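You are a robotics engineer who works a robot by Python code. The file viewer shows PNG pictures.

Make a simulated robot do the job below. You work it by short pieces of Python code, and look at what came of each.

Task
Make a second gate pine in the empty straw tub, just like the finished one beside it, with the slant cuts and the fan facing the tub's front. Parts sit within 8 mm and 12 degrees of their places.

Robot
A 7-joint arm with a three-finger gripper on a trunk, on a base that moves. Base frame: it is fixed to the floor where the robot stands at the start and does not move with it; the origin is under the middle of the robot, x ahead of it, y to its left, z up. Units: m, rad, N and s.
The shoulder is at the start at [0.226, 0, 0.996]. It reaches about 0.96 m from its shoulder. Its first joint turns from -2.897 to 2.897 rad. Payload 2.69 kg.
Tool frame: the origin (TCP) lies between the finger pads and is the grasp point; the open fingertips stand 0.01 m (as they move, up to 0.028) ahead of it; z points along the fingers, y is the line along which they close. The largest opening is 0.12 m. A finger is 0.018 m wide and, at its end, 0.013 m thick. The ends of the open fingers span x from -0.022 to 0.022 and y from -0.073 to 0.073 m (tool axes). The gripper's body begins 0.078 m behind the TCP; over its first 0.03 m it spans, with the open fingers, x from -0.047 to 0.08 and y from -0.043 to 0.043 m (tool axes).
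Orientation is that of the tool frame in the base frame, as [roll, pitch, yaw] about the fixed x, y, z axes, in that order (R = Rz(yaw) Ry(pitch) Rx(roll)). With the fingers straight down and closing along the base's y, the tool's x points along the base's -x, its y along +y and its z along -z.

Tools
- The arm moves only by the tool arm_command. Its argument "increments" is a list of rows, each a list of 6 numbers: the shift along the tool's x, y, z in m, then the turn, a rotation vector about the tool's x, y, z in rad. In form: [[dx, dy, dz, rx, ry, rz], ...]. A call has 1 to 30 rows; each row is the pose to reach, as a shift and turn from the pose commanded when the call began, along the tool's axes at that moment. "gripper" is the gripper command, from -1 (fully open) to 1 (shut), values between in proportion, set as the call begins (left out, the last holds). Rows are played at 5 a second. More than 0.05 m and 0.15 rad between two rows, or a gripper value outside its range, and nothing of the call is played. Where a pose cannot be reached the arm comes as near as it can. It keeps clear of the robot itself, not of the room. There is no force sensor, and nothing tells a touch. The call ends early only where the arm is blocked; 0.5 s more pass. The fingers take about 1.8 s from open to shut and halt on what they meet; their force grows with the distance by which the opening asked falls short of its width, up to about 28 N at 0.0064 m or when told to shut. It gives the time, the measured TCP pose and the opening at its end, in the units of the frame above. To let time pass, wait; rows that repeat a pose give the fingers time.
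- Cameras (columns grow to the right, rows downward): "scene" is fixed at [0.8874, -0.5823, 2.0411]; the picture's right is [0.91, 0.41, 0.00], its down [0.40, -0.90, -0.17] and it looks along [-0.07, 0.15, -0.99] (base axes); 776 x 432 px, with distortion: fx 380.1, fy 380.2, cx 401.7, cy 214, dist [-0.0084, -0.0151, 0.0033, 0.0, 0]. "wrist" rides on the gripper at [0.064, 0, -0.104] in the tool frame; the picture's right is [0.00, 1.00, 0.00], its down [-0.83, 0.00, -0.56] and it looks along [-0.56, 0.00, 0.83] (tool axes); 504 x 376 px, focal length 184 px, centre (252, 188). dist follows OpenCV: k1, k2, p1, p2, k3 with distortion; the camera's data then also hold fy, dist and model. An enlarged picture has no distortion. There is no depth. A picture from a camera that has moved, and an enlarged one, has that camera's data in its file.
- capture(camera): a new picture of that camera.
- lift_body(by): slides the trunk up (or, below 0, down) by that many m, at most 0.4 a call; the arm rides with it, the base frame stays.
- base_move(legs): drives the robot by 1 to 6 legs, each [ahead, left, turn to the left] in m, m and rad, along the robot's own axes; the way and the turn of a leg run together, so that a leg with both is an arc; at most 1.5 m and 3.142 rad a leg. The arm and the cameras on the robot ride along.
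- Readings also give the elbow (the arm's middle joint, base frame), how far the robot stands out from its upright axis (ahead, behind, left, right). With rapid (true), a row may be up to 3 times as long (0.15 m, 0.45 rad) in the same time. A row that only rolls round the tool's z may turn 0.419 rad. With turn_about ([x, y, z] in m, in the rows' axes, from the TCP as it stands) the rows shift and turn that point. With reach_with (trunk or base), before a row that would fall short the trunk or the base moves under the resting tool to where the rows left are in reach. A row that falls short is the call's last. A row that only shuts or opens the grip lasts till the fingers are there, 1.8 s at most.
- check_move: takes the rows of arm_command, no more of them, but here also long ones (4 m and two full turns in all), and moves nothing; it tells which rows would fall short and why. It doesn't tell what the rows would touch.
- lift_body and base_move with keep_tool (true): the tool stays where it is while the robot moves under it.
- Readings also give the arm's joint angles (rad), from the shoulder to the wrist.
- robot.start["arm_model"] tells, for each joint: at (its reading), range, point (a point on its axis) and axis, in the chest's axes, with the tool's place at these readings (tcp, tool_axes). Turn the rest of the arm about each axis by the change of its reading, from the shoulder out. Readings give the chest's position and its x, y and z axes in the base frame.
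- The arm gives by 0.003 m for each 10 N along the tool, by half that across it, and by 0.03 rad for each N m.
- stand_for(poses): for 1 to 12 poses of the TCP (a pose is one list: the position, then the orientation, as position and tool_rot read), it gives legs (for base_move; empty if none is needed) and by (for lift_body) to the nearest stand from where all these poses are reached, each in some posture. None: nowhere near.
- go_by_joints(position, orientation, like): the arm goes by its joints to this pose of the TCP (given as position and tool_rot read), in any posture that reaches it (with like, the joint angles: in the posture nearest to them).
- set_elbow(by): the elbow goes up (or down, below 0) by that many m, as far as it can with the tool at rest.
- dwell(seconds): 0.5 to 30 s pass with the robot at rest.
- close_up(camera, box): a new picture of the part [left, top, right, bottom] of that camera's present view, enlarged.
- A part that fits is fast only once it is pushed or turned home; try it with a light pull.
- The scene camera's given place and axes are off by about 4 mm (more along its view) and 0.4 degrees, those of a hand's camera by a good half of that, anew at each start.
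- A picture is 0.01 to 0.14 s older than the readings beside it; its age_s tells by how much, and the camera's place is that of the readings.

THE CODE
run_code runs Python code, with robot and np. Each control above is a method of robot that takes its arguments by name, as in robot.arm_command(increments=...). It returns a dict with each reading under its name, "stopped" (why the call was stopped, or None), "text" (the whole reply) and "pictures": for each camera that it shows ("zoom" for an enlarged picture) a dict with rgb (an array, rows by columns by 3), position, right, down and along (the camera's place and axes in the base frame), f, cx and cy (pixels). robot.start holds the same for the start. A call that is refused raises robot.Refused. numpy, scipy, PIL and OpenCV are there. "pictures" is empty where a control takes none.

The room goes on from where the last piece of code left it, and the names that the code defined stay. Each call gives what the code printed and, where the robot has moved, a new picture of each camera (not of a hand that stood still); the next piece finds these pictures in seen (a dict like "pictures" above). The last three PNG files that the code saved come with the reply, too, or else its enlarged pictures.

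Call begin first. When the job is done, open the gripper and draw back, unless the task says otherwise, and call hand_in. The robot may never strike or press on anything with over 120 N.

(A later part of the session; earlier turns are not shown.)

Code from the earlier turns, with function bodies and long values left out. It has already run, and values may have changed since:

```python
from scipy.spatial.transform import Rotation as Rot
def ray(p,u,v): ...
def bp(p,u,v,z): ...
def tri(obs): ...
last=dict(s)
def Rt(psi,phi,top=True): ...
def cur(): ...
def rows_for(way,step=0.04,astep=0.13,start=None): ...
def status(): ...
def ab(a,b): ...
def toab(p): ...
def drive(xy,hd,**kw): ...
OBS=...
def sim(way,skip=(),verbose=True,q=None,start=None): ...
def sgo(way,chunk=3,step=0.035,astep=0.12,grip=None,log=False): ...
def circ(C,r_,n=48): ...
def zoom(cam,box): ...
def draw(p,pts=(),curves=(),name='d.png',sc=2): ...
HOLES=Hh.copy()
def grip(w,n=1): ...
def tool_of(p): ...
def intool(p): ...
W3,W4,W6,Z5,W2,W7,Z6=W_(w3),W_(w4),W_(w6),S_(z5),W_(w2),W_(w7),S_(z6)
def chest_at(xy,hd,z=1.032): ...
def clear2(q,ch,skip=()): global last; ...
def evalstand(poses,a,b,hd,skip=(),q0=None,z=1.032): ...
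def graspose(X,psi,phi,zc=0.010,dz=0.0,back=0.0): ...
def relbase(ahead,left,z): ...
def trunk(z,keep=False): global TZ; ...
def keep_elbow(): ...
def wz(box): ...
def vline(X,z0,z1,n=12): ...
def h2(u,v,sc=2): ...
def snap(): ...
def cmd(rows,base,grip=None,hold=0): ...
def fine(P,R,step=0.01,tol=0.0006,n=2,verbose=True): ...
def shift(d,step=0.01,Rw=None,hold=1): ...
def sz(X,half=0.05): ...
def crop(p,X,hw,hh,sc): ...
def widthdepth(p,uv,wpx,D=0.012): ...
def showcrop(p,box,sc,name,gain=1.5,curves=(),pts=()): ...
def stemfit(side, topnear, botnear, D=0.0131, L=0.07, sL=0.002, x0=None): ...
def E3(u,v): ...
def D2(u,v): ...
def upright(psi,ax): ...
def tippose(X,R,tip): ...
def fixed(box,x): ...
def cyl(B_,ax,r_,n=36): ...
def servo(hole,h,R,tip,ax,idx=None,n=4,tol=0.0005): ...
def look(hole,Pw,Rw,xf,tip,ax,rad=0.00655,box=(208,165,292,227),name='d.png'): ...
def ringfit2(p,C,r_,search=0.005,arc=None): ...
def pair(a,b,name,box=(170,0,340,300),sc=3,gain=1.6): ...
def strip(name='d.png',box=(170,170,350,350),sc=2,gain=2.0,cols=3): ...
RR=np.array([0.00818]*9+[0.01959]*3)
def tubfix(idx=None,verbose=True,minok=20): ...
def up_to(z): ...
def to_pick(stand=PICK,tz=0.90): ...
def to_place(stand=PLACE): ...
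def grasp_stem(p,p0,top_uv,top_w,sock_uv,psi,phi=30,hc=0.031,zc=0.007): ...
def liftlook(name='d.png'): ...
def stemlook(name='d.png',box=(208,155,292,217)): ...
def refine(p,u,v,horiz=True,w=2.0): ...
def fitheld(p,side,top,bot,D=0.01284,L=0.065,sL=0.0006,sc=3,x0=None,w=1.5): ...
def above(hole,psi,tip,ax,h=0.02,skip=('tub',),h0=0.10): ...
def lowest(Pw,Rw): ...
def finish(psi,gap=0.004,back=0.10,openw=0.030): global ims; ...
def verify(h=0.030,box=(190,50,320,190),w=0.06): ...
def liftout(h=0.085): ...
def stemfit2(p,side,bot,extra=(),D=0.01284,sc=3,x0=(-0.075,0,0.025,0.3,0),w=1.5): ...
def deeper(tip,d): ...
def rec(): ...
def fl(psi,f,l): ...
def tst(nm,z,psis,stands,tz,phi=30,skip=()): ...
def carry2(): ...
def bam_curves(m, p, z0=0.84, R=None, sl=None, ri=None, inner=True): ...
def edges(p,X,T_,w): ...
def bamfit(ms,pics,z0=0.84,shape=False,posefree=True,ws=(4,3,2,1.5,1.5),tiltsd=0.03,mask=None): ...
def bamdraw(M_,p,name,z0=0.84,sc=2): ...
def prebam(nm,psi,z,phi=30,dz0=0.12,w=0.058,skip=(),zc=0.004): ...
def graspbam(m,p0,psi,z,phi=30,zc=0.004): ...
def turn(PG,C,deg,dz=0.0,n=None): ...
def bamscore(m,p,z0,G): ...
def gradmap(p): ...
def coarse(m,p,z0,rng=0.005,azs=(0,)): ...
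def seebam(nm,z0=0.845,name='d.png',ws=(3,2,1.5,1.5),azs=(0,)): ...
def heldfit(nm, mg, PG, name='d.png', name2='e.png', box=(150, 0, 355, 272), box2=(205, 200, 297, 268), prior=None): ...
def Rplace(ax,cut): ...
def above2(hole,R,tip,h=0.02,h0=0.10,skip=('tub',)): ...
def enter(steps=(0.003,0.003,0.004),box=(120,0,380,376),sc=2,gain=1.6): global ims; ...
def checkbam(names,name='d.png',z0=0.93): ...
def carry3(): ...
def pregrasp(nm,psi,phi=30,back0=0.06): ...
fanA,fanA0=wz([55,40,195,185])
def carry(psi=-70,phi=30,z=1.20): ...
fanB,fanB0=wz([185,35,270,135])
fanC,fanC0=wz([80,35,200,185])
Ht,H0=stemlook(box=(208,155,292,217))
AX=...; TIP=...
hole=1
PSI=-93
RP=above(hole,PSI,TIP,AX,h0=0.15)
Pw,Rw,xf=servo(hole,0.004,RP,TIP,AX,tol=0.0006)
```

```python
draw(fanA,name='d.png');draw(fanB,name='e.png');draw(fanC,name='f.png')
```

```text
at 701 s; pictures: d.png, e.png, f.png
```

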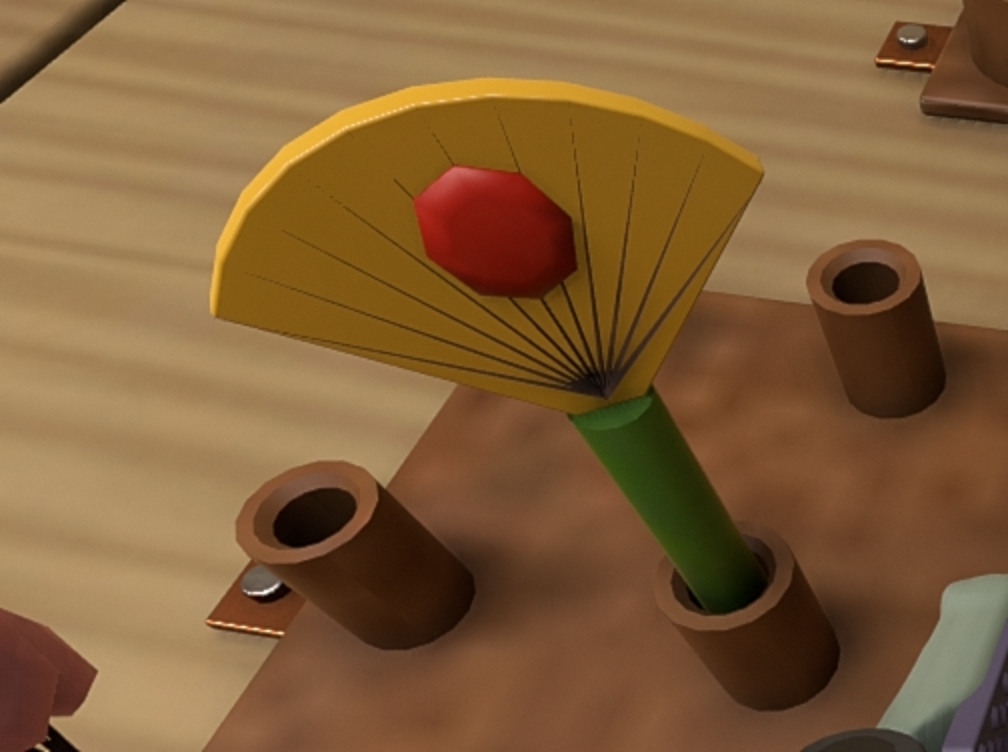

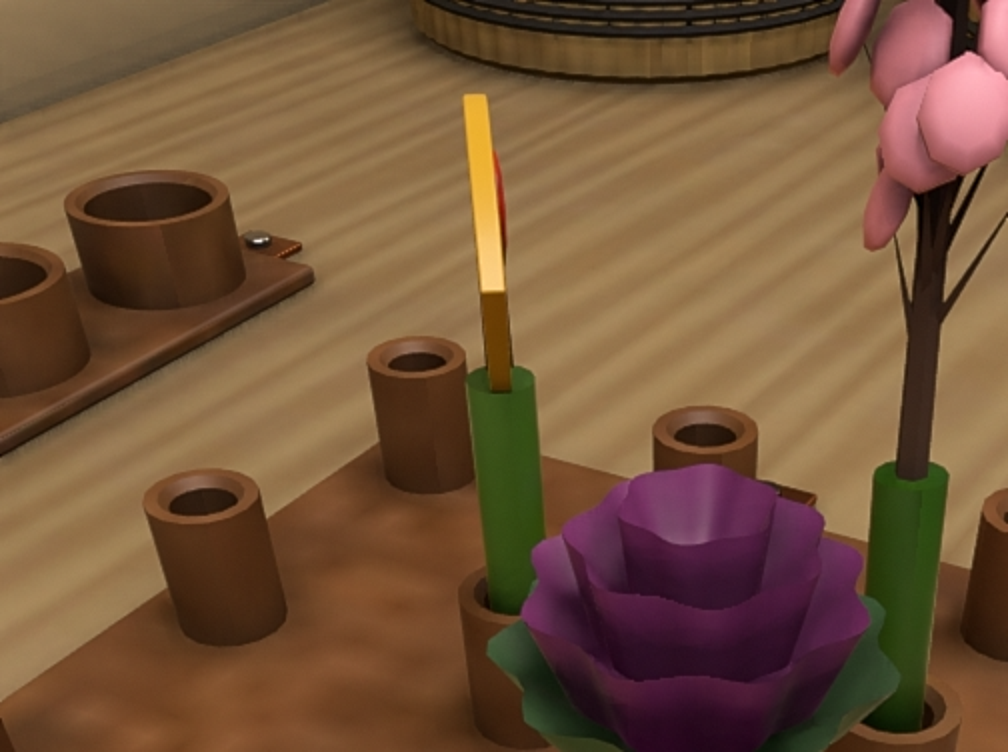

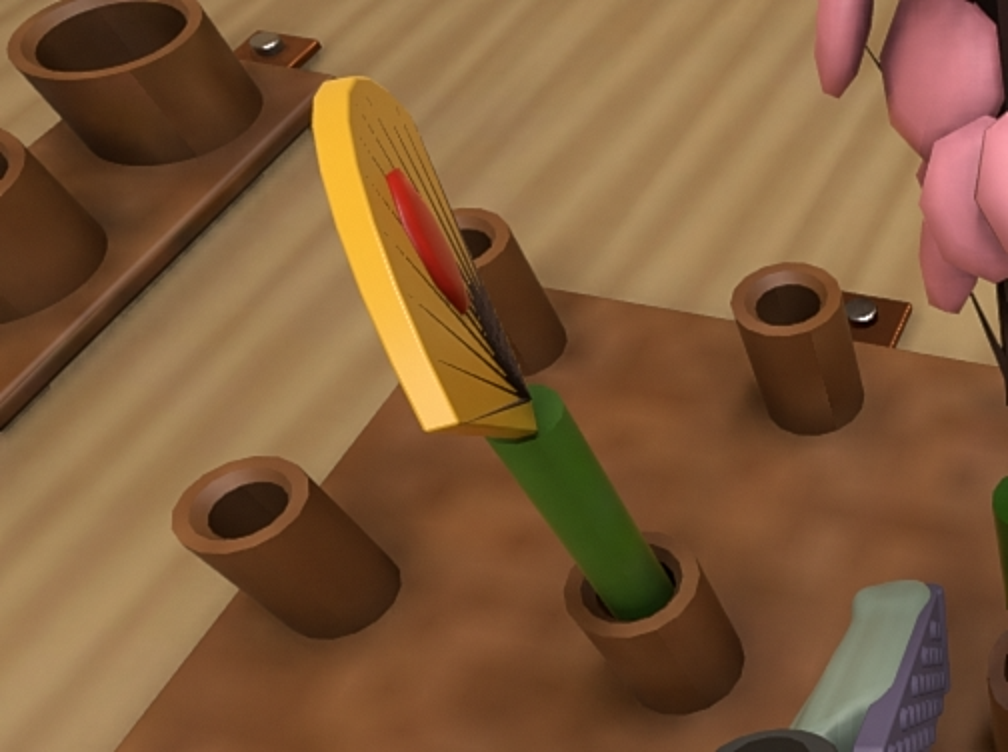

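```python
FL,e1=tri([(fanA,*h2(219,318)),(fanB,*h2(505,291)),(fanC,*h2(459,425))]);FO,e2=tri([(fanA,*h2(605,397)),(fanC,*h2(529,399))])
FS,e3=tri([(fanA,*h2(497,232)),(fanC,*h2(432,240)),(fanB,*h2(503,200))]);FT,e4=tri([(fanA,*h2(610,408)),(fanB,*h2(501,380)),(fanC,*h2(527,412))])
FK,e5=tri([(fanA,*h2(724,577)),(fanC,*h2(631,585))])
print(FL,e1,FO,e2,FS,e3,FT,e4,FK,e5,sep='\n')
# plate plane from the edge-on view
o,d1=ray(fanB,*h2(475,96));_,d2=ray(fanB,*h2(494,291));_,d3=ray(fanB,*h2(500,392));n=np.cross(d1,d3);n/=np.linalg.norm(n);print('edge-on normal',n,np.degrees(np.arctan2(n[1],n[0])),d2@n)
o,d=ray(fanA,*h2(763,175));FR=o+d*((FL-o)@n)/(d@n);print('right corner',FR,np.linalg.norm(FR-FL),np.degrees(np.arctan2(*(FR-FL)[1::-1])))
o,d=ray(fanA,*h2(440,101));print('top',o+d*((FL-o)@n)/(d@n))
print('z5 corners',bp(Z5,387,152,0.904),bp(Z5,385,230,0.902))
FX=np.r_[FT[:2],0.905];HX=np.r_[HOLES[8,:2],0.97]
for phi in (90,100,105):
  for flip in (0,180):
    print('phi',phi,'flip',flip)
    for st,X,psi,tz in [((0.1,0.3),FX,-68,1.03),((0.22,-0.15),HX,-103,1.03),((0.26,-0.15),HX,-103,1.03)]:
        R=Rt(psi+flip,phi);q0=np.array([-0.3,2,1.4,1.3,1.5,1.6,-0.3 if flip==0 else (2.5 if psi==-68 else -2.5)])
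        o=evalstand([(X,R),(X+[0,0,0.09],R)],*st,-13.6,skip=('r_fan','tub'),q0=q0,z=tz)
        print('  ',st,[(float(x[0]),float(x[1]),float(x[2][0]),x[2][1],x[2][2]) for x in o],o[0][3],o[1][3])
```

```text
[ 0.8072 -0.062   0.9035]
[0.0003, 0.0007, 0.0008]
[ 0.8196 -0.0922  0.8792]
[0.0003, 0.0003]
[ 0.8183 -0.0927  0.9056]
[0.0003, 0.001, 0.001]
[ 0.8204 -0.0916  0.8771]
[0.0008, 0.0002, 0.0007]
[ 0.8219 -0.091   0.8339]
[0.0006, 0.0006]
edge-on normal [0.9288 0.3706 0.0082] 21.752265362163318 -0.0015337297950054746
right corner [ 0.8314 -0.1227  0.9035] 0.06535061633204108 -68.24774053980397
top [ 0.8202 -0.0948  0.9194]
z5 corners [ 0.8093 -0.0615  0.904 ] [ 0.8328 -0.1192  0.902 ]
phi 90 flip 0
   (0.1, 0.3) [(0.0, 0.57, 0.17, 'hand', 'table'), (0.0, 0.35, 0.26, 'hand', 'table')] [-0.46  1.99  1.68  1.64  1.16  1.44 -0.18] [-0.45  2.    1.49  1.54  1.14  1.66 -0.17]
   (0.22, -0.15) [(0.0, 0.38, 0.015, 'hand', 't9'), (0.0, 0.15, 0.042, 'hand', 't9')] [-0.09  1.98  1.73  1.1   1.13  1.63  0.58] [-0.01  2.01  1.55  0.88  1.24  1.86  0.64]
   (0.26, -0.15) [(0.0, 0.39, 0.015, 'hand', 't9'), (0.0, 0.16, 0.042, 'hand', 't9')] [-0.18  1.99  1.64  1.29  1.15  1.62  0.45] [-0.11  2.01  1.46  1.11  1.22  1.85  0.49]
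phi 90 flip 180
   (0.1, 0.3) [(0.0, 0.04, 0.17, 'hand', 'table'), (0.0, 0.03, 0.26, 'hand', 'table')] [-0.46  1.99  1.68  1.64  1.16  1.44  2.96] [-0.45  2.    1.49  1.54  1.14  1.66  2.97]
   (0.22, -0.15) [(0.0, 0.38, 0.015, 'hand', 't9'), (0.0, 0.15, 0.042, 'hand', 't9')] [-0.09  1.99  1.73  1.1   1.13  1.63 -2.56] [-0.01  2.01  1.55  0.88  1.23  1.86 -2.51]
   (0.26, -0.15) [(0.0, 0.31, 0.015, 'hand', 't9'), (0.0, 0.16, 0.042, 'hand', 't9')] [-0.17  1.99  1.65  1.29  1.14  1.62 -2.69] [-0.11  2.01  1.46  1.11  1.21  1.85 -2.66]
phi 100 flip 0
   (0.1, 0.3) [(0.0, 0.4, 0.168, 'cam', 'table'), (0.0, 0.18, 0.258, 'cam', 'table')] [-0.33  1.99  1.75  1.5   1.11  1.61 -0.15] [-0.33  2.    1.56  1.39  1.12  1.83 -0.14]
   (0.22, -0.15) [(0.0, 0.24, 0.014, 'fore', 'modelbam'), (0.0, 0.02, 0.03, 'fore', 'modelbam')] [0.04 1.98 1.8  0.97 1.2  1.77 0.6 ] [0.14 2.01 1.64 0.73 1.34 1.99 0.71]
   (0.26, -0.15) [(0.0, 0.24, 0.017, 'hand', 't10'), (0.0, 0.02, 0.046, 'hand', 't9')] [-0.05  1.99  1.7   1.19  1.21  1.77  0.46] [0.02 2.02 1.54 0.99 1.3  1.99 0.53]
phi 100 flip 180
   (0.1, 0.3) [(0.0, 0.07, 0.168, 'cam', 'table'), (0.0, 0.05, 0.258, 'cam', 'table')] [-0.58  1.99  1.64  1.78  1.21  1.26  2.93] [-0.58  2.    1.44  1.68  1.16  1.47  2.95]
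   (0.22, -0.15) [(0.0, 0.45, 0.012, 'hand', 't9'), (0.0, 0.31, 0.039, 'hand', 't9')] [-0.21  1.99  1.69  1.2   1.04  1.47 -2.55] [-0.15  2.01  1.51  1.02  1.12  1.7  -2.53]
   (0.26, -0.15) [(0.0, 0.33, 0.012, 'hand', 't9'), (0.0, 0.33, 0.039, 'hand', 't9')] [-0.29  1.99  1.62  1.39  1.07  1.45 -2.67] [-0.24  2.01  1.43  1.22  1.11  1.68 -2.66]
phi 105 flip 0
   (0.1, 0.3) [(0.0, 0.32, 0.161, 'cam', 'table'), (0.0, 0.1, 0.251, 'cam', 'table')] [-0.27  1.99  1.8   1.42  1.09  1.69 -0.12] [-0.26  2.    1.61  1.31  1.11  1.91 -0.12]
   (0.22, -0.15) [(0.0, 0.18, -0.003, 'fore', 'modelbam'), (0.0, 0.02, 0.015, 'fore', 'modelbam')] [0.11 1.98 1.86 0.9  1.23 1.83 0.62] [0.23 2.06 1.88 0.63 1.22 1.99 0.78]
   (0.26, -0.15) [(0.0, 0.17, 0.017, 'hand', 't10'), (0.0, 0.02, 0.043, 'fore', 'modelbam')] [0.01 1.99 1.74 1.13 1.24 1.84 0.47] [0.09 2.08 1.71 0.93 1.22 1.99 0.58]
phi 105 flip 180
   (0.1, 0.3) [(0.0, 0.09, 0.161, 'cam', 'table'), (0.0, 0.06, 0.251, 'cam', 'table')] [-0.64  1.99  1.62  1.84  1.24  1.16  2.91] [-0.64  2.    1.42  1.74  1.17  1.37  2.94]
   (0.22, -0.15) [(0.0, 0.46, 0.013, 'hand', 't9'), (0.0, 0.39, 0.038, 'hand', 't9')] [-0.27  1.99  1.68  1.25  0.99  1.38 -2.54] [-0.21  2.01  1.5   1.08  1.06  1.61 -2.53]
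   (0.26, -0.15) [(0.0, 0.35, 0.013, 'hand', 't9'), (0.0, 0.35, 0.038, 'hand', 't9')] [-0.35  1.99  1.61  1.43  1.03  1.36 -2.65] [-0.3   2.    1.43  1.28  1.06  1.59 -2.66]
at 701 s; pictures: none, as the robot has not moved
```

```python
grip(0.03);up_to(1.12)
way=[(relbase(0.70,-0.02,1.15),Rt(-75,45))];q,e,w=sim(way);assert e<0.002 and w[0]>0.01
sgo(way);drive(ab(0.10,0.28),-13.6)
PHF=95;RF=Rt(-68.2,PHF)
FC=np.array([0.8207,-0.0917,0.906])
def fanpose(dz,C=None): return (FC if C is None else C)+[0,0,dz]-0.005*RF[:,0],RF
way=[(FC+[0,0,0.16],Rt(-68.2,70)),fanpose(0.10),fanpose(0.045)]
q,e,w=sim(way,skip=('r_fan',));assert e<0.002 and w[0]>0.01
sgo(way);status()
pB,pB0=wz([190,150,310,265])
def fanmodel(C,az):
    # C: point on the axis at the stem's top; az: azimuth of the plate's plane
    u=np.array([np.cos(np.radians(az)),np.sin(np.radians(az)),0]);n=np.array([-u[1],u[0],0]);th=np.radians(np.linspace(-51.5,51.5,25))
    arc=C+np.outer(0.042*np.sin(th),u)+np.outer(0.042*np.cos(th),[0,0,1])
    return [arc+0.002*n,arc-0.002*n,circ(C,0.0064),circ(np.r_[C[:2],0.8335],0.013)]
draw(pB,[],fanmodel(np.r_[FC[:2],0.8775],-68.2),'d.png')
```

```text
sim: err 0.0 clear (0.166, 'hand', 'modelbam') q [-1.35  2.    1.12  1.8   0.69  1.15  0.47] elbow [ 0.54 -0.06  1.2 ]
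base [0.1652, 0.2276, -0.236] [0.107  0.2601] None
t 713.5 P [0.8384 0.0485 1.151 ] rpy [ 3.139 -0.788 -1.302] open 0.03 
 q [-1.243  1.829  0.998  1.801  0.899  1.29   0.309] elbow [0.5886, 0.4521, 1.1443] chest [0.2863, 0.1981, 1.032] stopped None
sim: err 0.0 clear (np.float64(0.216), 'hand', 'table') q [-0.53  2.    1.58  1.62  1.13  1.63 -0.13] elbow [0.71 0.24 1.18]
t 718.4 P [ 0.8193 -0.0868  0.9484] rpy [ 3.139  0.094 -1.185] open 0.03 
 q [-0.513  1.892  1.487  1.616  1.225  1.728 -0.178] elbow [0.7207, 0.2329, 1.1486] chest [0.2865, 0.1981, 1.0324] stopped None
at 718 s; pictures: scene, wrist, d.png
```

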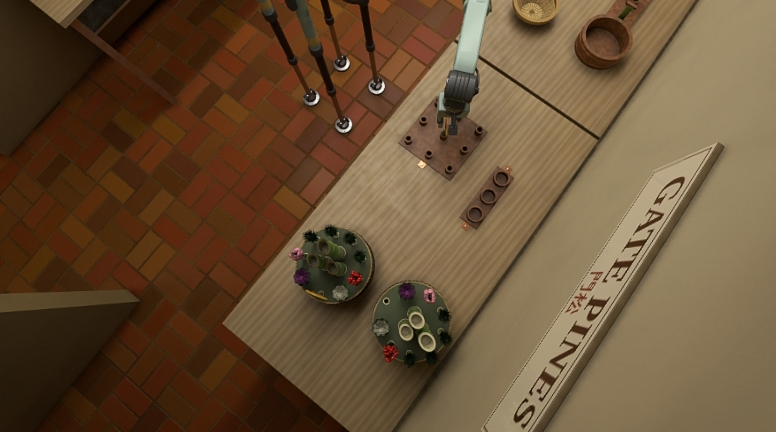

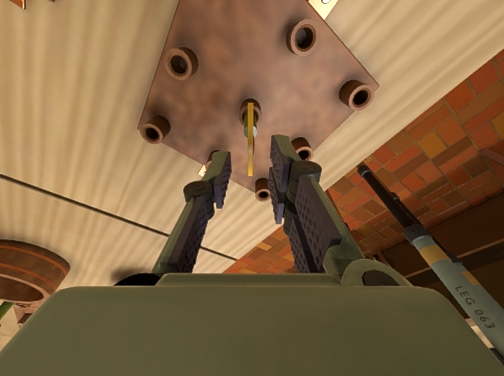

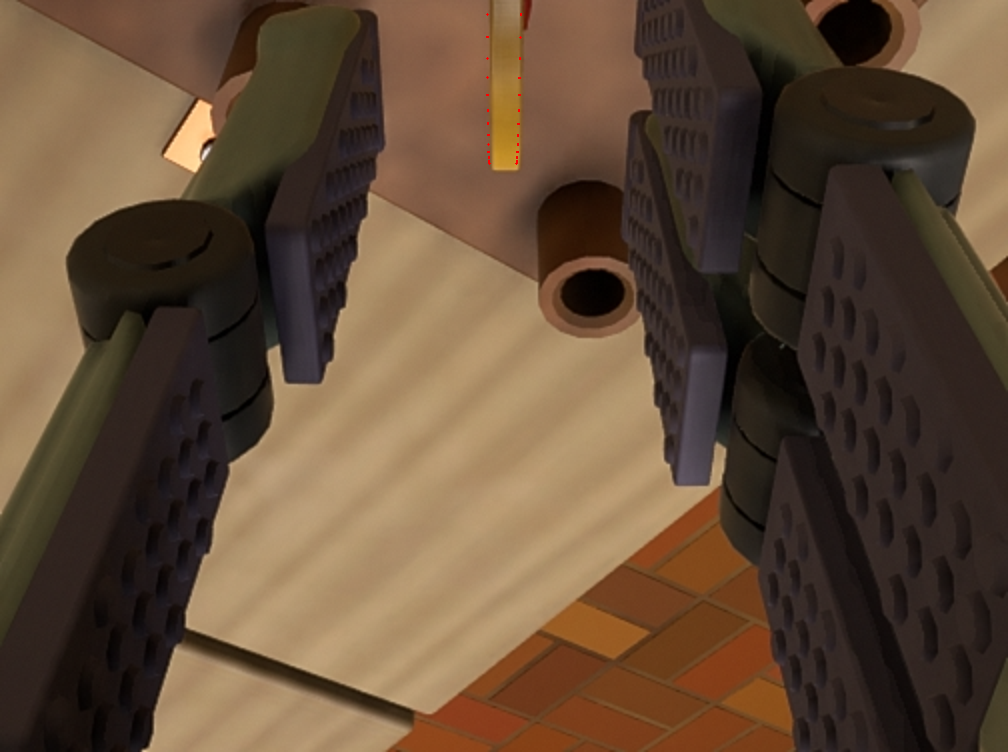

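```python
pB,pB0=wz([195,90,310,185]);draw(pB,[],fanmodel(np.r_[FC[:2],0.8775],-68.2),'d.png')
base=tool_of(pB0);PG=fanpose(0.001)
grip(0.022)
cmd(rows_for([PG],0.008,0.05,base),base,hold=1);status()
pC,pC0=wz([195,100,310,205]);draw(pC,[],fanmodel(np.r_[FC[:2],0.8775],-68.2),'e.png')
```

```text
t 720.5 P [ 0.819  -0.0873  0.9087] rpy [-3.136  0.085 -1.193] open 0.0219 
 q [-0.524  1.847  1.534  1.667  1.283  1.665 -0.19 ] elbow [0.725, 0.2419, 1.1317] chest [0.2866, 0.1982, 1.0324] stopped None
at 721 s; pictures: scene, wrist, d.png, e.png
```

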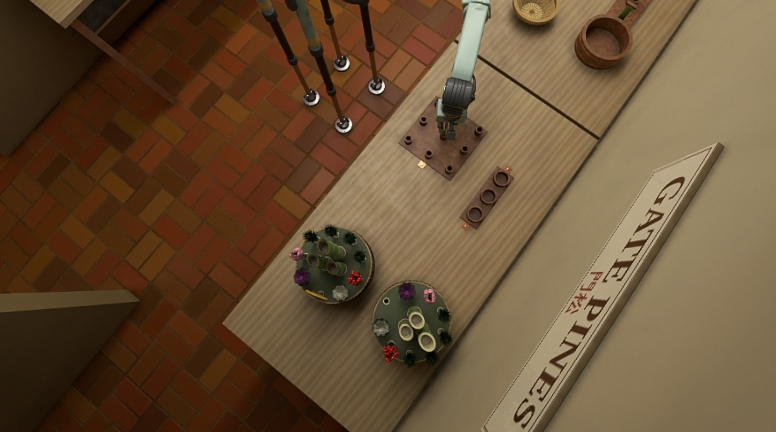

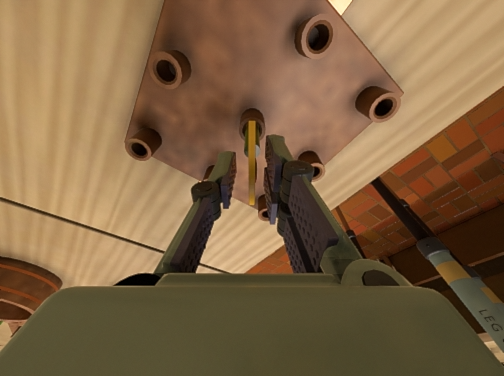

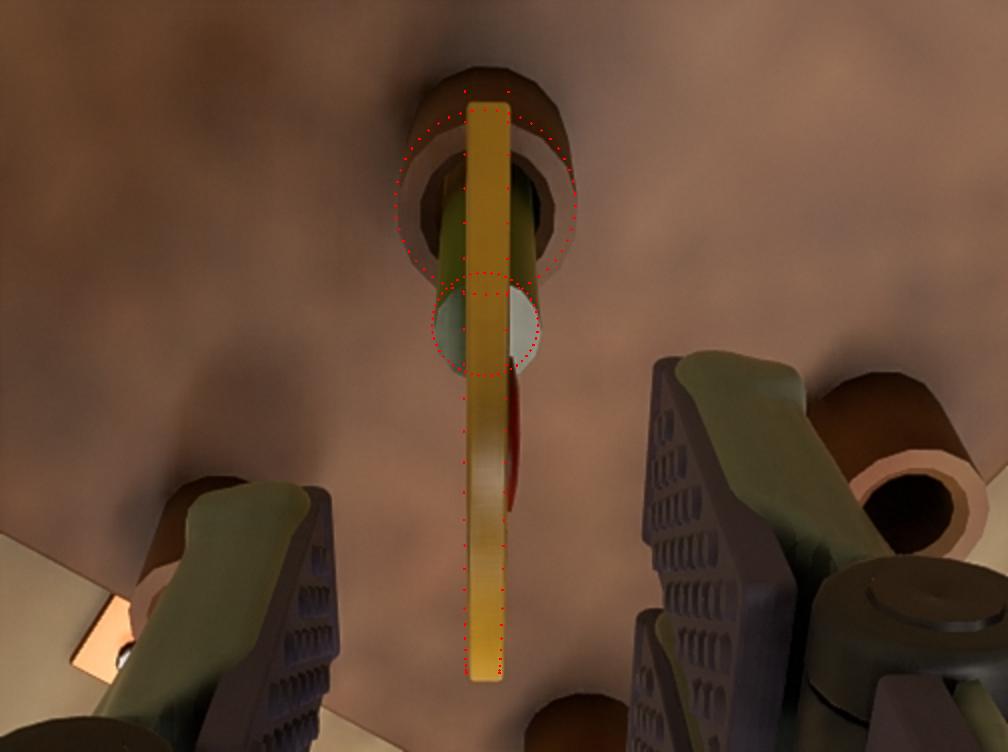

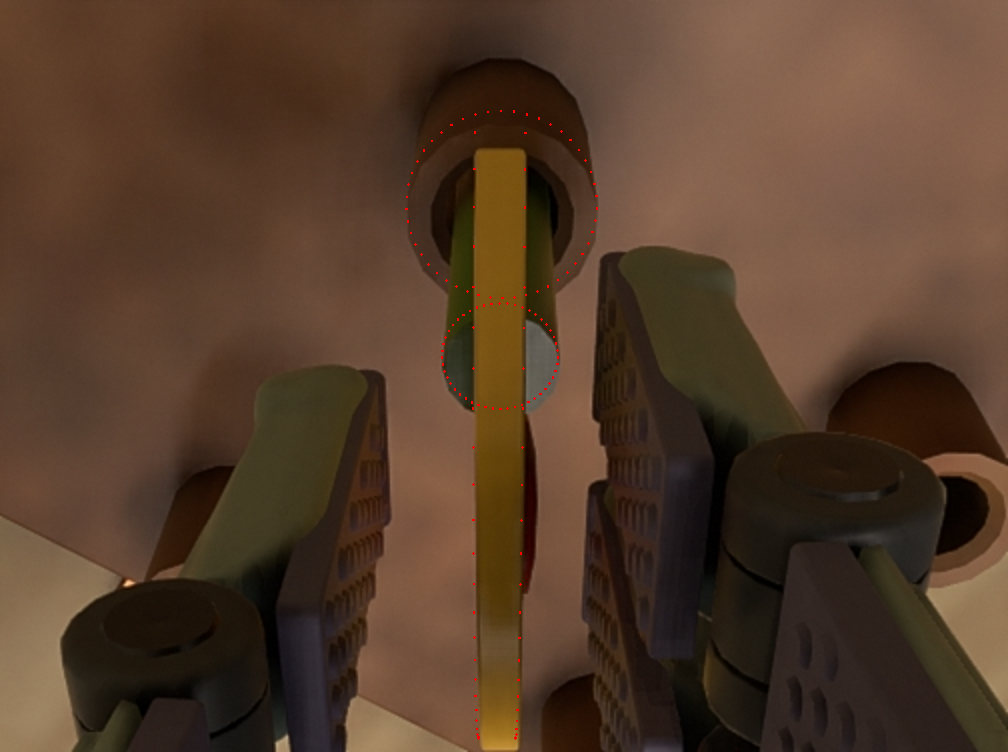

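```python
status()
```

```text
t 720.5 P [ 0.819  -0.0873  0.9087] rpy [-3.136  0.085 -1.193] open 0.0219 
 q [-0.524  1.847  1.534  1.667  1.283  1.665 -0.19 ] elbow [0.725, 0.2419, 1.1317] chest [0.2866, 0.1982, 1.0324] stopped None
at 721 s; pictures: none, as the robot has not moved
```

```python
p0=snap()
from PIL import Image
Image.fromarray(p0['rgb']).resize((1008,752),Image.LANCZOS).save('a.png')
pD,pD0=wz([195,100,310,205]);Image.fromarray(pD['rgb']).resize((pD['rgb'].shape[1]*2,pD['rgb'].shape[0]*2),Image.LANCZOS).save('b.png')
print(HOLES, RR, OBS.keys() if hasattr(OBS,'keys') else OBS)
```

```text
[[ 0.9164 -0.6083  0.9111]
 [ 0.9751 -0.5943  0.9111]
 [ 1.0279 -0.6187  0.9111]
 [ 1.052  -0.6708  0.9111]
 [ 1.039  -0.7266  0.9111]
 [ 0.9943 -0.7626  0.9111]
 [ 0.9361 -0.7611  0.9111]
 [ 0.8897 -0.7226  0.9111]
 [ 0.8747 -0.6588  0.9111]
 [ 0.9634 -0.6574  0.9111]
 [ 0.9536 -0.6993  0.9111]
 [ 0.9995 -0.688   0.9111]] [0.0082 0.0082 0.0082 0.0082 0.0082 0.0082 0.0082 0.0082 0.0082 0.0196 0.0196 0.0196] dict_keys(['model', 'modelbam', 'tub', 'r_fan', 't3', 't4', 't5', 't6', 't7', 't10', 't11', 't9', 't2', 't0', 't1'])
at 721 s; pictures: a.png, b.png
```

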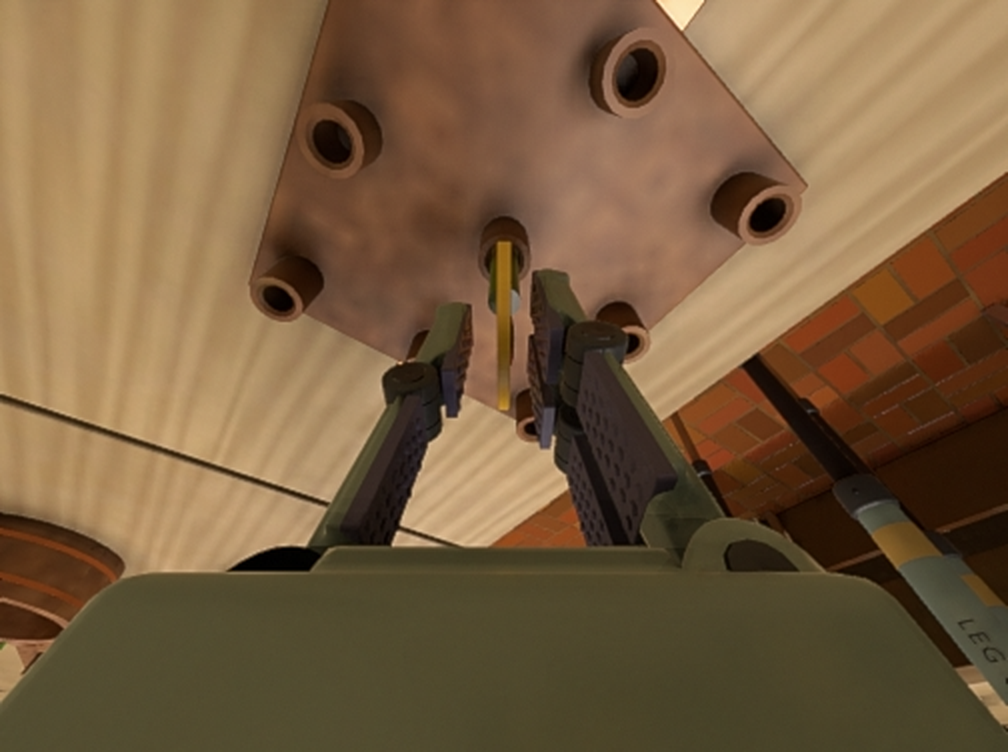

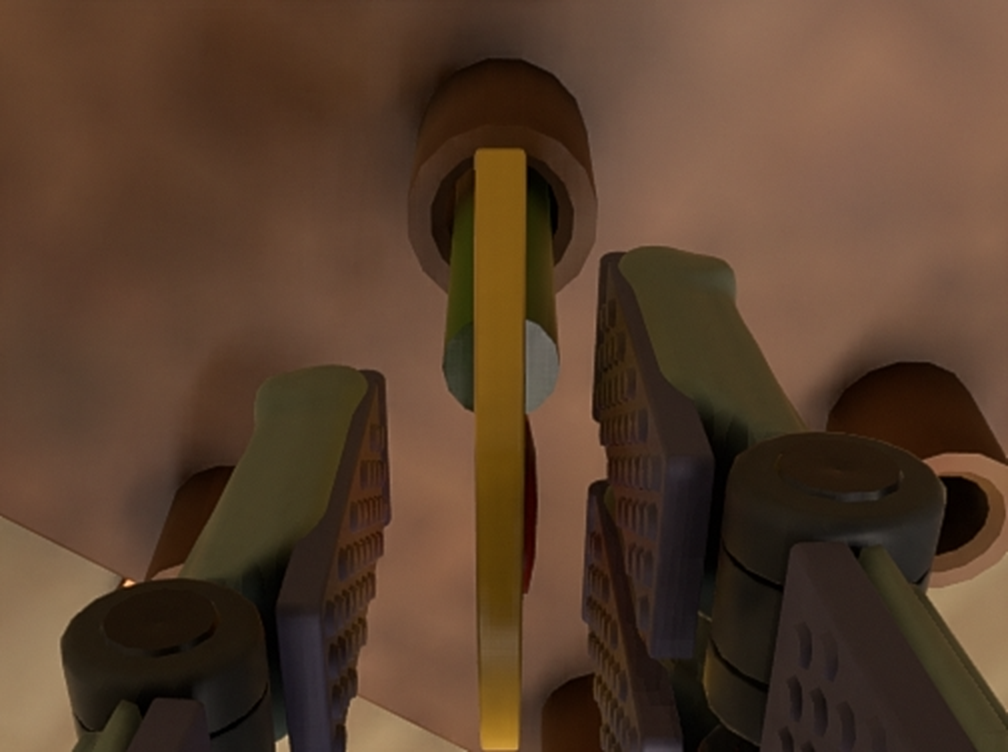

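```python
grip(0.011,2);status()
pD,pD0=wz([195,100,310,205]);Image.fromarray(pD['rgb']).resize((pD['rgb'].shape[1]*2,pD['rgb'].shape[0]*2),Image.LANCZOS).save('b.png')
```

```text
t 721.5 P [ 0.819  -0.0873  0.9089] rpy [-3.136  0.085 -1.193] open 0.0109 
 q [-0.524  1.847  1.534  1.667  1.283  1.665 -0.19 ] elbow [0.725, 0.2419, 1.1317] chest [0.2866, 0.1982, 1.0324] stopped None
at 722 s; pictures: scene, wrist, b.png
```

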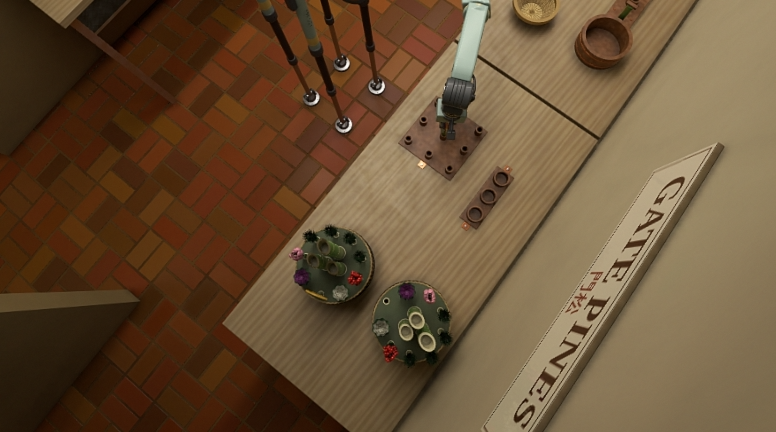

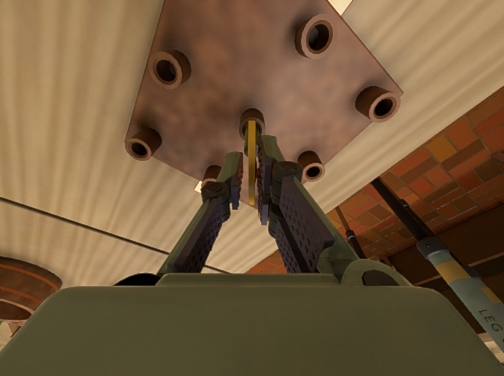

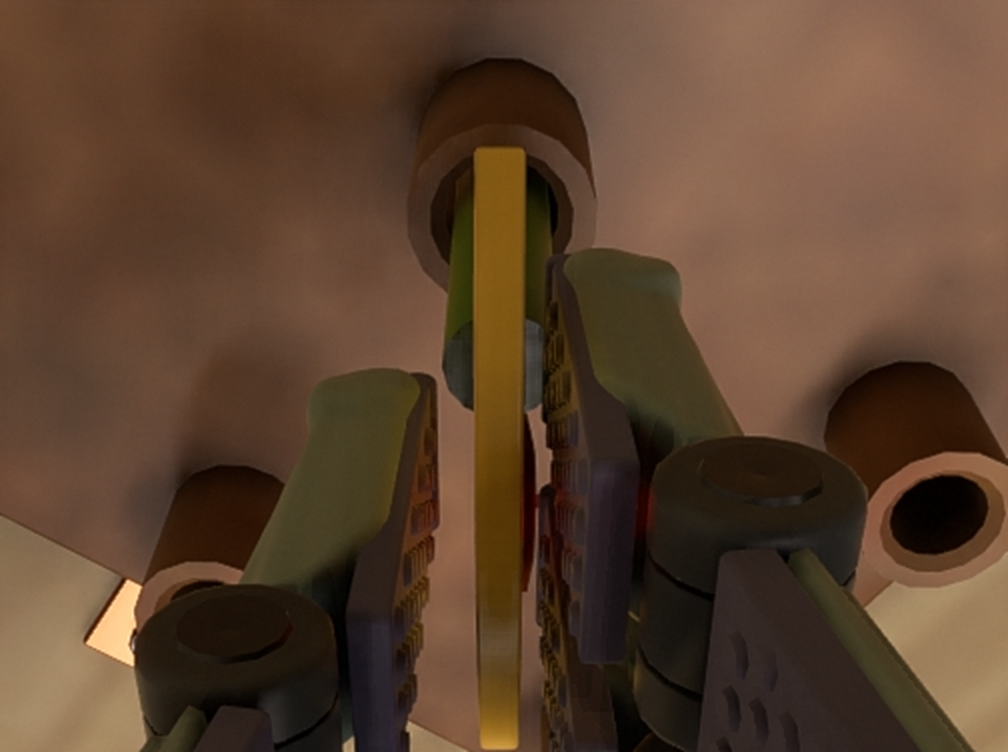

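```python
grip(0.0,4);status()
pE,pE0=wz([195,100,310,205]);Image.fromarray(pE['rgb']).resize((pE['rgb'].shape[1]*2,pE['rgb'].shape[0]*2),Image.LANCZOS).save('b.png')
PGc=tool_of(pE0);print(PGc, PG)
```

```text
t 722.9 P [ 0.819  -0.0873  0.9088] rpy [-3.136  0.085 -1.193] open 0.005 
 q [-0.524  1.847  1.534  1.667  1.283  1.665 -0.19 ] elbow [0.725, 0.2419, 1.1317] chest [0.2866, 0.1982, 1.0324] stopped None
(array([ 0.8197, -0.0862,  0.9086]), array([[ 0.3675, -0.9297, -0.0234],
       [-0.9262, -0.3682,  0.0808],
       [-0.0837, -0.008 , -0.9965]])) (array([ 0.8189, -0.0871,  0.9074]), array([[ 0.37  , -0.9285, -0.0324],
       [-0.925 , -0.3714,  0.0809],
       [-0.0872,  0.    , -0.9962]]))
at 723 s; pictures: scene, wrist, b.png
```

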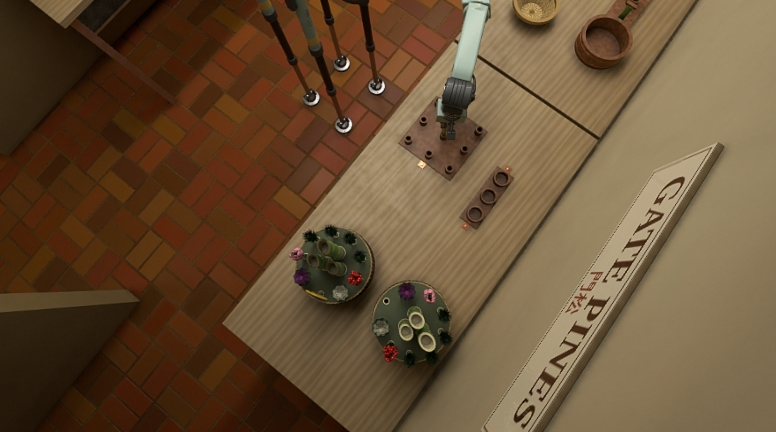

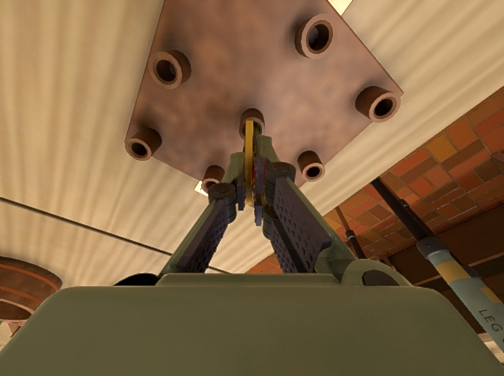

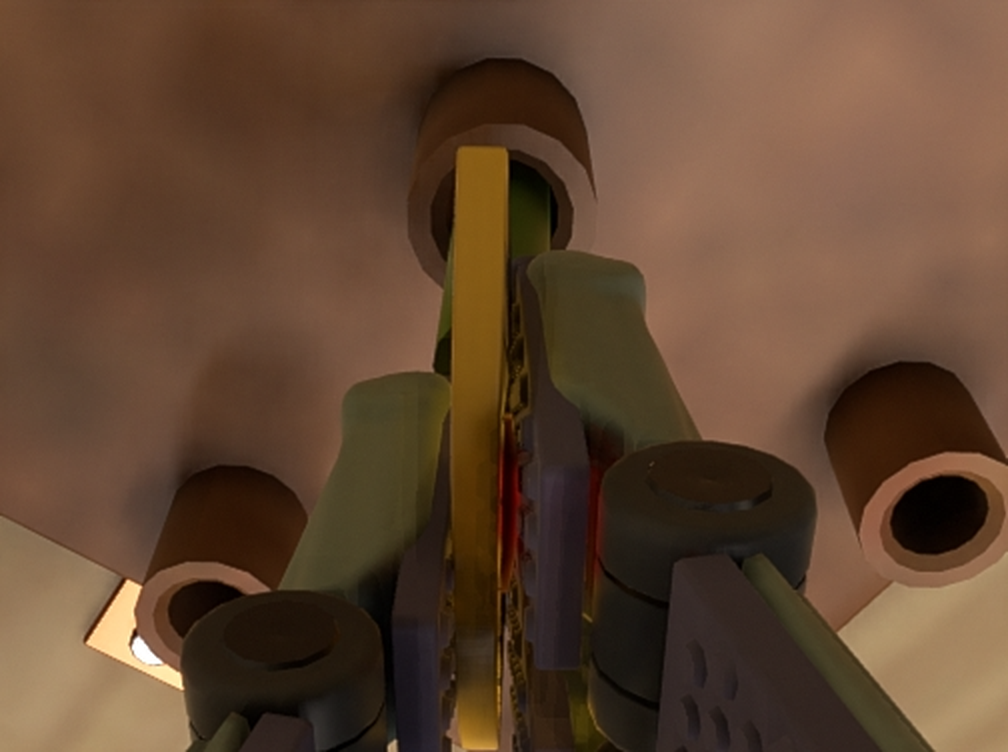

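```python
ims=[pE0]
for d in (0.008,0.012,0.02):
    shift([0,0,d],step=0.004);p0=zoom('wrist',[195,100,310,205]);ims.append(p0);print(last['opening'],last['position'])
strip(box=(120,0,380,376),sc=1,gain=1.6,cols=4)
pE,pE0=wz([225,100,280,160]);Image.fromarray(np.clip(pE['rgb']*1.6,0,255).astype(np.uint8)).resize((pE['rgb'].shape[1]*2,pE['rgb'].shape[0]*2),Image.LANCZOS).save('b.png')
```

```text
0.005 [0.8199, -0.0865, 0.918]
0.005 [0.8199, -0.0855, 0.9297]
0.005 [0.8192, -0.0863, 0.9506]
at 726 s; pictures: scene, wrist, d.png, b.png
```

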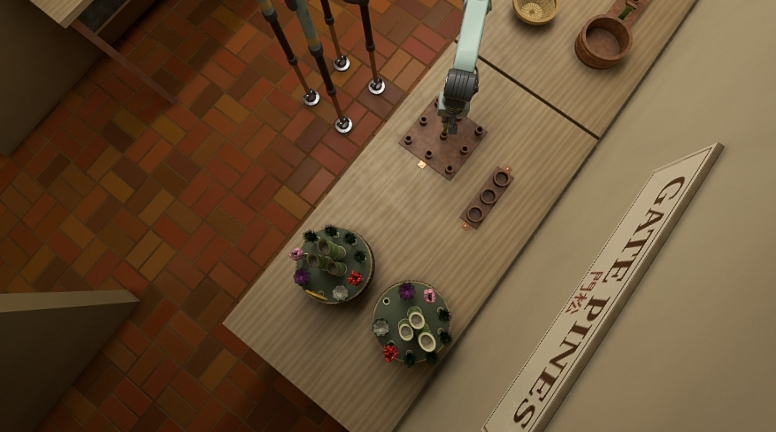

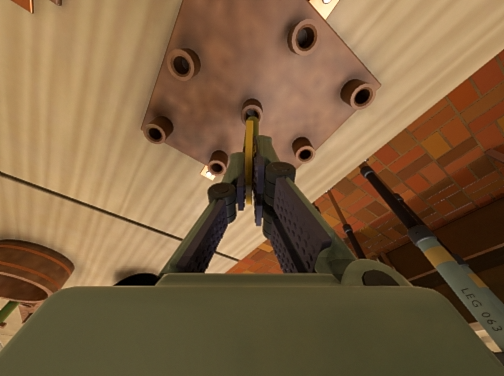

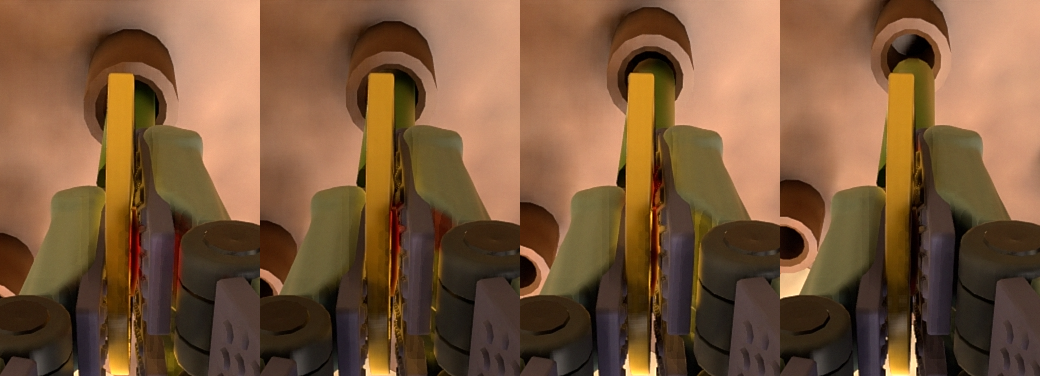

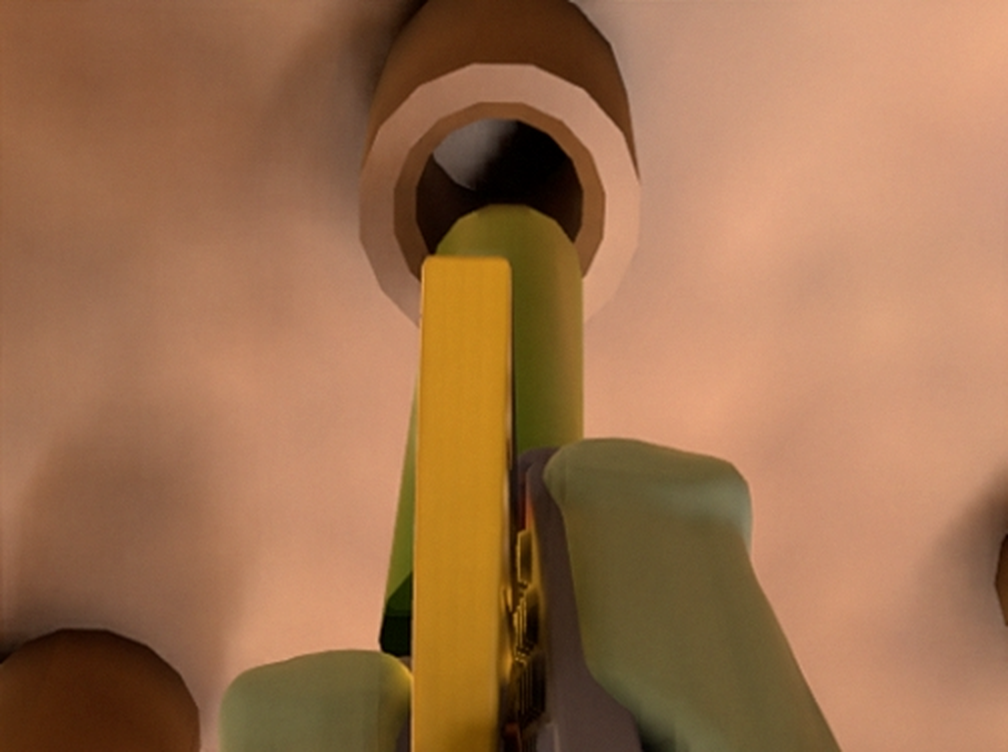

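```python
Rg=PGc[1];Pg=np.array([0.8192,-0.0870,0.9085])
tip0=PG[1].T@(np.array([0.8207,-0.0917,0.8125])-Pg);ax0=PG[1].T@[0,0,1.]
print(tip0,ax0)
pt=intool(pE0)
side=[(583,290),(583,330),(583,370),(583,410),(411,430),(404,480),(397,525),(391,565)]
bot=[(500,204),(475,210),(452,229),(525,208),(550,219),(566,236)]
TIP,AX=stemfit2(pt,side,bot,extra=[lambda B,a:(B[2]-tip0[2])/0.0007,lambda B,a:(a[0]-ax0[0])/0.01],sc=2,x0=(*tip0,np.radians(95),0),w=2.0)
print(TIP,AX)
pt2=dict(pt);pt2['rgb']=np.clip(pt['rgb']*1.6,0,255).astype(np.uint8)
draw(pt2,[TIP],[cyl(TIP,AX,0.00642),cyl(TIP+0.03*AX,AX,0.00642),cyl(TIP+0.065*AX,AX,0.00642)])
```

```text
[0.0133 0.0004 0.0952] [-0.0872  0.     -0.9962]
bottom [0.0131 0.0023 0.0948] pitch 94.7 side -1.7 res [-0.1  0.3  0.3  0.3  0.7  0.3  0.1 -0.5 -0.3 -0.3  0.4  0.2 -0.1 -0.2 -0.6  0.6]
[0.0131 0.0023 0.0948] [-0.0816 -0.0297 -0.9962]
at 726 s; pictures: d.png
```

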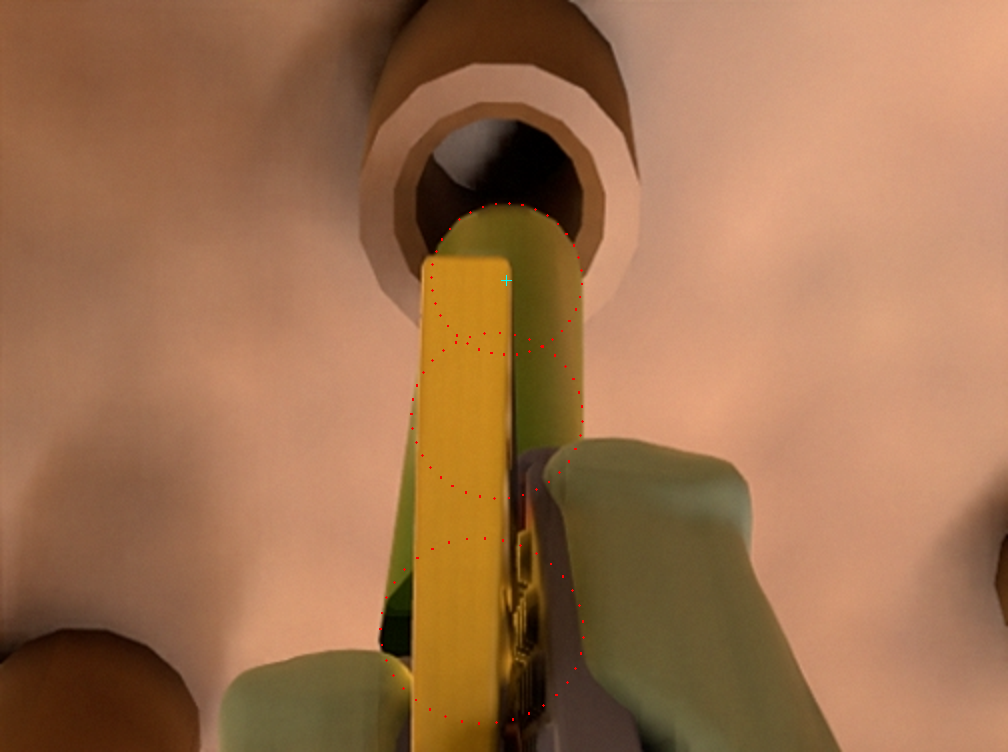

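```python
def Rfan(psi,ax):
    R0=Rt(psi,95);a=R0@ax;v=np.cross(a,[0,0,1.]);s=np.linalg.norm(v)
    return Rot.from_rotvec(v/s*np.arcsin(s)).as_matrix()@R0
RP=Rfan(-103.1,AX);print(RP@AX, RP[:,1], np.degrees(np.arctan2(RP[1,1],RP[0,1])))
hole=8
poses=[tippose([0.862,-0.45,0.945],RP,TIP),tippose([0.862,-0.60,0.945],RP,TIP),tippose(HOLES[8]+[0,0,0.02],RP,TIP),tippose(HOLES[8]+[0,0,-0.034],RP,TIP),tippose(HOLES[8]+[0,0,0.05],RP,TIP)]
for a,b in [(0.24,-0.12),(0.2,-0.12),(0.2,-0.18),(0.16,-0.2),(0.24,-0.06)]:
    print(a,b)
    for o in evalstand(poses,a,b,-13.6,skip=('tub','r_fan')): print('   ',o)
print(OBS)
print(last['robot x, y, heading'],toab(np.array(last['robot x, y, heading'])))
```

```text
[-0.  0.  1.] [-0.9736  0.2265 -0.0297] 166.9047348498414
0.24 -0.12
    (np.float64(0.0), np.float64(0.18), (0.089, 'cam', 'model'), array([-0.64,  2.  ,  1.33,  1.63,  1.18,  1.83,  0.49]))
    (np.float64(0.0), np.float64(0.16), (0.056, 'hand', 't9'), array([-0.19,  2.  ,  1.47,  1.25,  1.25,  1.85,  0.45]))
    (np.float64(0.0), np.float64(0.19), (0.027, 'hand', 't9'), array([0.02, 2.  , 1.61, 1.  , 1.25, 1.82, 0.53]))
    (np.float64(0.0), np.float64(0.33), (0.02, 'hand', 't9'), array([-0.02,  2.  ,  1.74,  1.11,  1.18,  1.68,  0.5 ]))
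    (np.float64(0.0), np.float64(0.11), (0.044, 'hand', 't9'), array([0.05, 2.01, 1.56, 0.92, 1.29, 1.89, 0.56]))
0.2 -0.12
    (np.float64(0.0), np.float64(0.18), (0.089, 'cam', 'model'), array([-0.57,  2.  ,  1.39,  1.48,  1.22,  1.83,  0.59]))
    (np.float64(0.0), np.float64(0.16), (0.056, 'hand', 't9'), array([-0.11,  2.  ,  1.55,  1.06,  1.28,  1.85,  0.58]))
    (np.float64(0.0), np.float64(0.19), (0.027, 'hand', 't9'), array([0.14, 1.99, 1.74, 0.73, 1.24, 1.82, 0.7 ]))
    (np.float64(0.0), np.float64(0.33), (0.019, 'fore', 'modelbam'), array([0.09, 1.99, 1.87, 0.87, 1.13, 1.67, 0.65]))
    (np.float64(0.0), np.float64(0.12), (0.034, 'fore', 'modelbam'), array([0.2 , 2.01, 1.72, 0.6 , 1.27, 1.89, 0.76]))
0.2 -0.18
    (np.float64(0.0), np.float64(0.19), (0.089, 'cam', 'model'), array([-0.71,  2.  ,  1.37,  1.52,  1.22,  1.82,  0.68]))
    (np.float64(0.0), np.float64(0.17), (0.056, 'hand', 't9'), array([-0.28,  2.  ,  1.49,  1.2 ,  1.26,  1.84,  0.6 ]))
    (np.float64(0.0), np.float64(0.2), (0.027, 'hand', 't9'), array([-0.07,  2.  ,  1.63,  0.95,  1.26,  1.81,  0.67]))
    (np.float64(0.0), np.float64(0.34), (0.02, 'hand', 't9'), array([-0.11,  2.  ,  1.76,  1.07,  1.18,  1.67,  0.63]))
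    (np.float64(0.0), np.float64(0.12), (0.042, 'fore', 'modelbam'), array([-0.03,  2.01,  1.58,  0.87,  1.3 ,  1.88,  0.7 ]))
0.16 -0.2
    (np.float64(0.0), np.float64(0.19), (0.089, 'cam', 'model'), array([-0.66,  2.  ,  1.43,  1.36,  1.25,  1.82,  0.8 ]))
    (np.float64(0.0), np.float64(0.17), (0.056, 'fore', 'modelbam'), array([-0.23,  2.  ,  1.56,  1.02,  1.28,  1.84,  0.75]))
    (np.float64(0.0), np.float64(0.2), (0.011, 'fore', 'modelbam'), array([0.01, 1.99, 1.74, 0.72, 1.25, 1.81, 0.84]))
    (np.float64(0.0), np.float64(0.34), (0.001, 'fore', 'modelbam'), array([-0.04,  1.99,  1.88,  0.87,  1.14,  1.66,  0.79]))
    (np.float64(0.0), np.float64(0.13), (0.019, 'fore', 'modelbam'), array([0.07, 2.01, 1.73, 0.59, 1.28, 1.88, 0.9 ]))
0.24 -0.06
    (np.float64(0.0), np.float64(0.17), (0.089, 'cam', 'model'), array([-0.48,  2.  ,  1.36,  1.56,  1.2 ,  1.83,  0.41]))
    (np.float64(0.0), np.float64(0.15), (0.056, 'hand', 't9'), array([-0.  ,  2.  ,  1.53,  1.08,  1.27,  1.86,  0.45]))
    (np.float64(0.0), np.float64(0.18), (0.027, 'hand', 't9'), array([0.25, 1.99, 1.73, 0.73, 1.24, 1.83, 0.59]))
    (np.float64(0.0), np.float64(0.33), (0.02, 'hand', 't9'), array([0.2 , 1.99, 1.87, 0.88, 1.13, 1.68, 0.54]))
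    (np.float64(0.0), np.float64(0.11), (0.044, 'hand', 't9'), array([0.3 , 2.01, 1.72, 0.61, 1.27, 1.9 , 0.65]))
{'model': (array([ 0.69, -0.63]), 0.115, 1.05), 'modelbam': (array([ 0.688, -0.615]), 0.055, 1.165), 'tub': (array([ 0.9645, -0.68  ]), 0.118, 0.912), 'r_fan': (array([ 0.8205, -0.0925]), 0.03, 0.93), 't3': (array([ 1.052 , -0.6708]), 0.024, 1.055), 't4': (array([ 1.039 , -0.7266]), 0.024, 1.055), 't5': (array([ 0.9943, -0.7626]), 0.024, 1.055), 't6': (array([ 0.9361, -0.7611]), 0.024, 1.055), 't7': (array([ 0.8897, -0.7226]), 0.026, 0.98), 't10': (array([ 0.9536, -0.6993]), 0.019, 1.062), 't11': (array([ 0.9995, -0.688 ]), 0.019, 1.162), 't9': (array([ 0.9634, -0.6574]), 0.019, 1.112), 't2': (array([ 1.0279, -0.6187]), 0.024, 1.055), 't0': (array([ 0.9164, -0.6083]), 0.026, 0.98), 't1': (array([ 0.9751, -0.5943]), 0.026, 1.05)}
[0.1652, 0.2277, -0.236] [0.107  0.2602]
at 726 s; pictures: none, as the robot has not moved
```

```python
P,R=tool_of(snap())
way=[(np.r_[P[:2],1.03],None),(np.array([0.82,-0.05,1.035]),RP)]
q,e,w=sim(way,skip=('r_fan',))
if e<0.002 and w[0]>0.03:
    for wy in way:
        base=cur();cmd(rows_for([wy],0.02,0.08,base),base)
status()
```

```text
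sim: err 0.0 clear (np.float64(0.255), 'hand', 'table') q [-0.63  2.    1.34  1.64  1.18  1.81  0.48] elbow [0.7  0.27 1.19]
t 729.1 P [ 0.8201 -0.0483  1.0373] rpy [-3.119  0.082 -1.791] open 0.005 
 q [-0.609  1.948  1.29   1.627  1.225  1.873  0.454] elbow [0.7045, 0.2652, 1.1739] chest [0.2866, 0.1982, 1.0324] stopped None
at 729 s; pictures: scene, wrist
```

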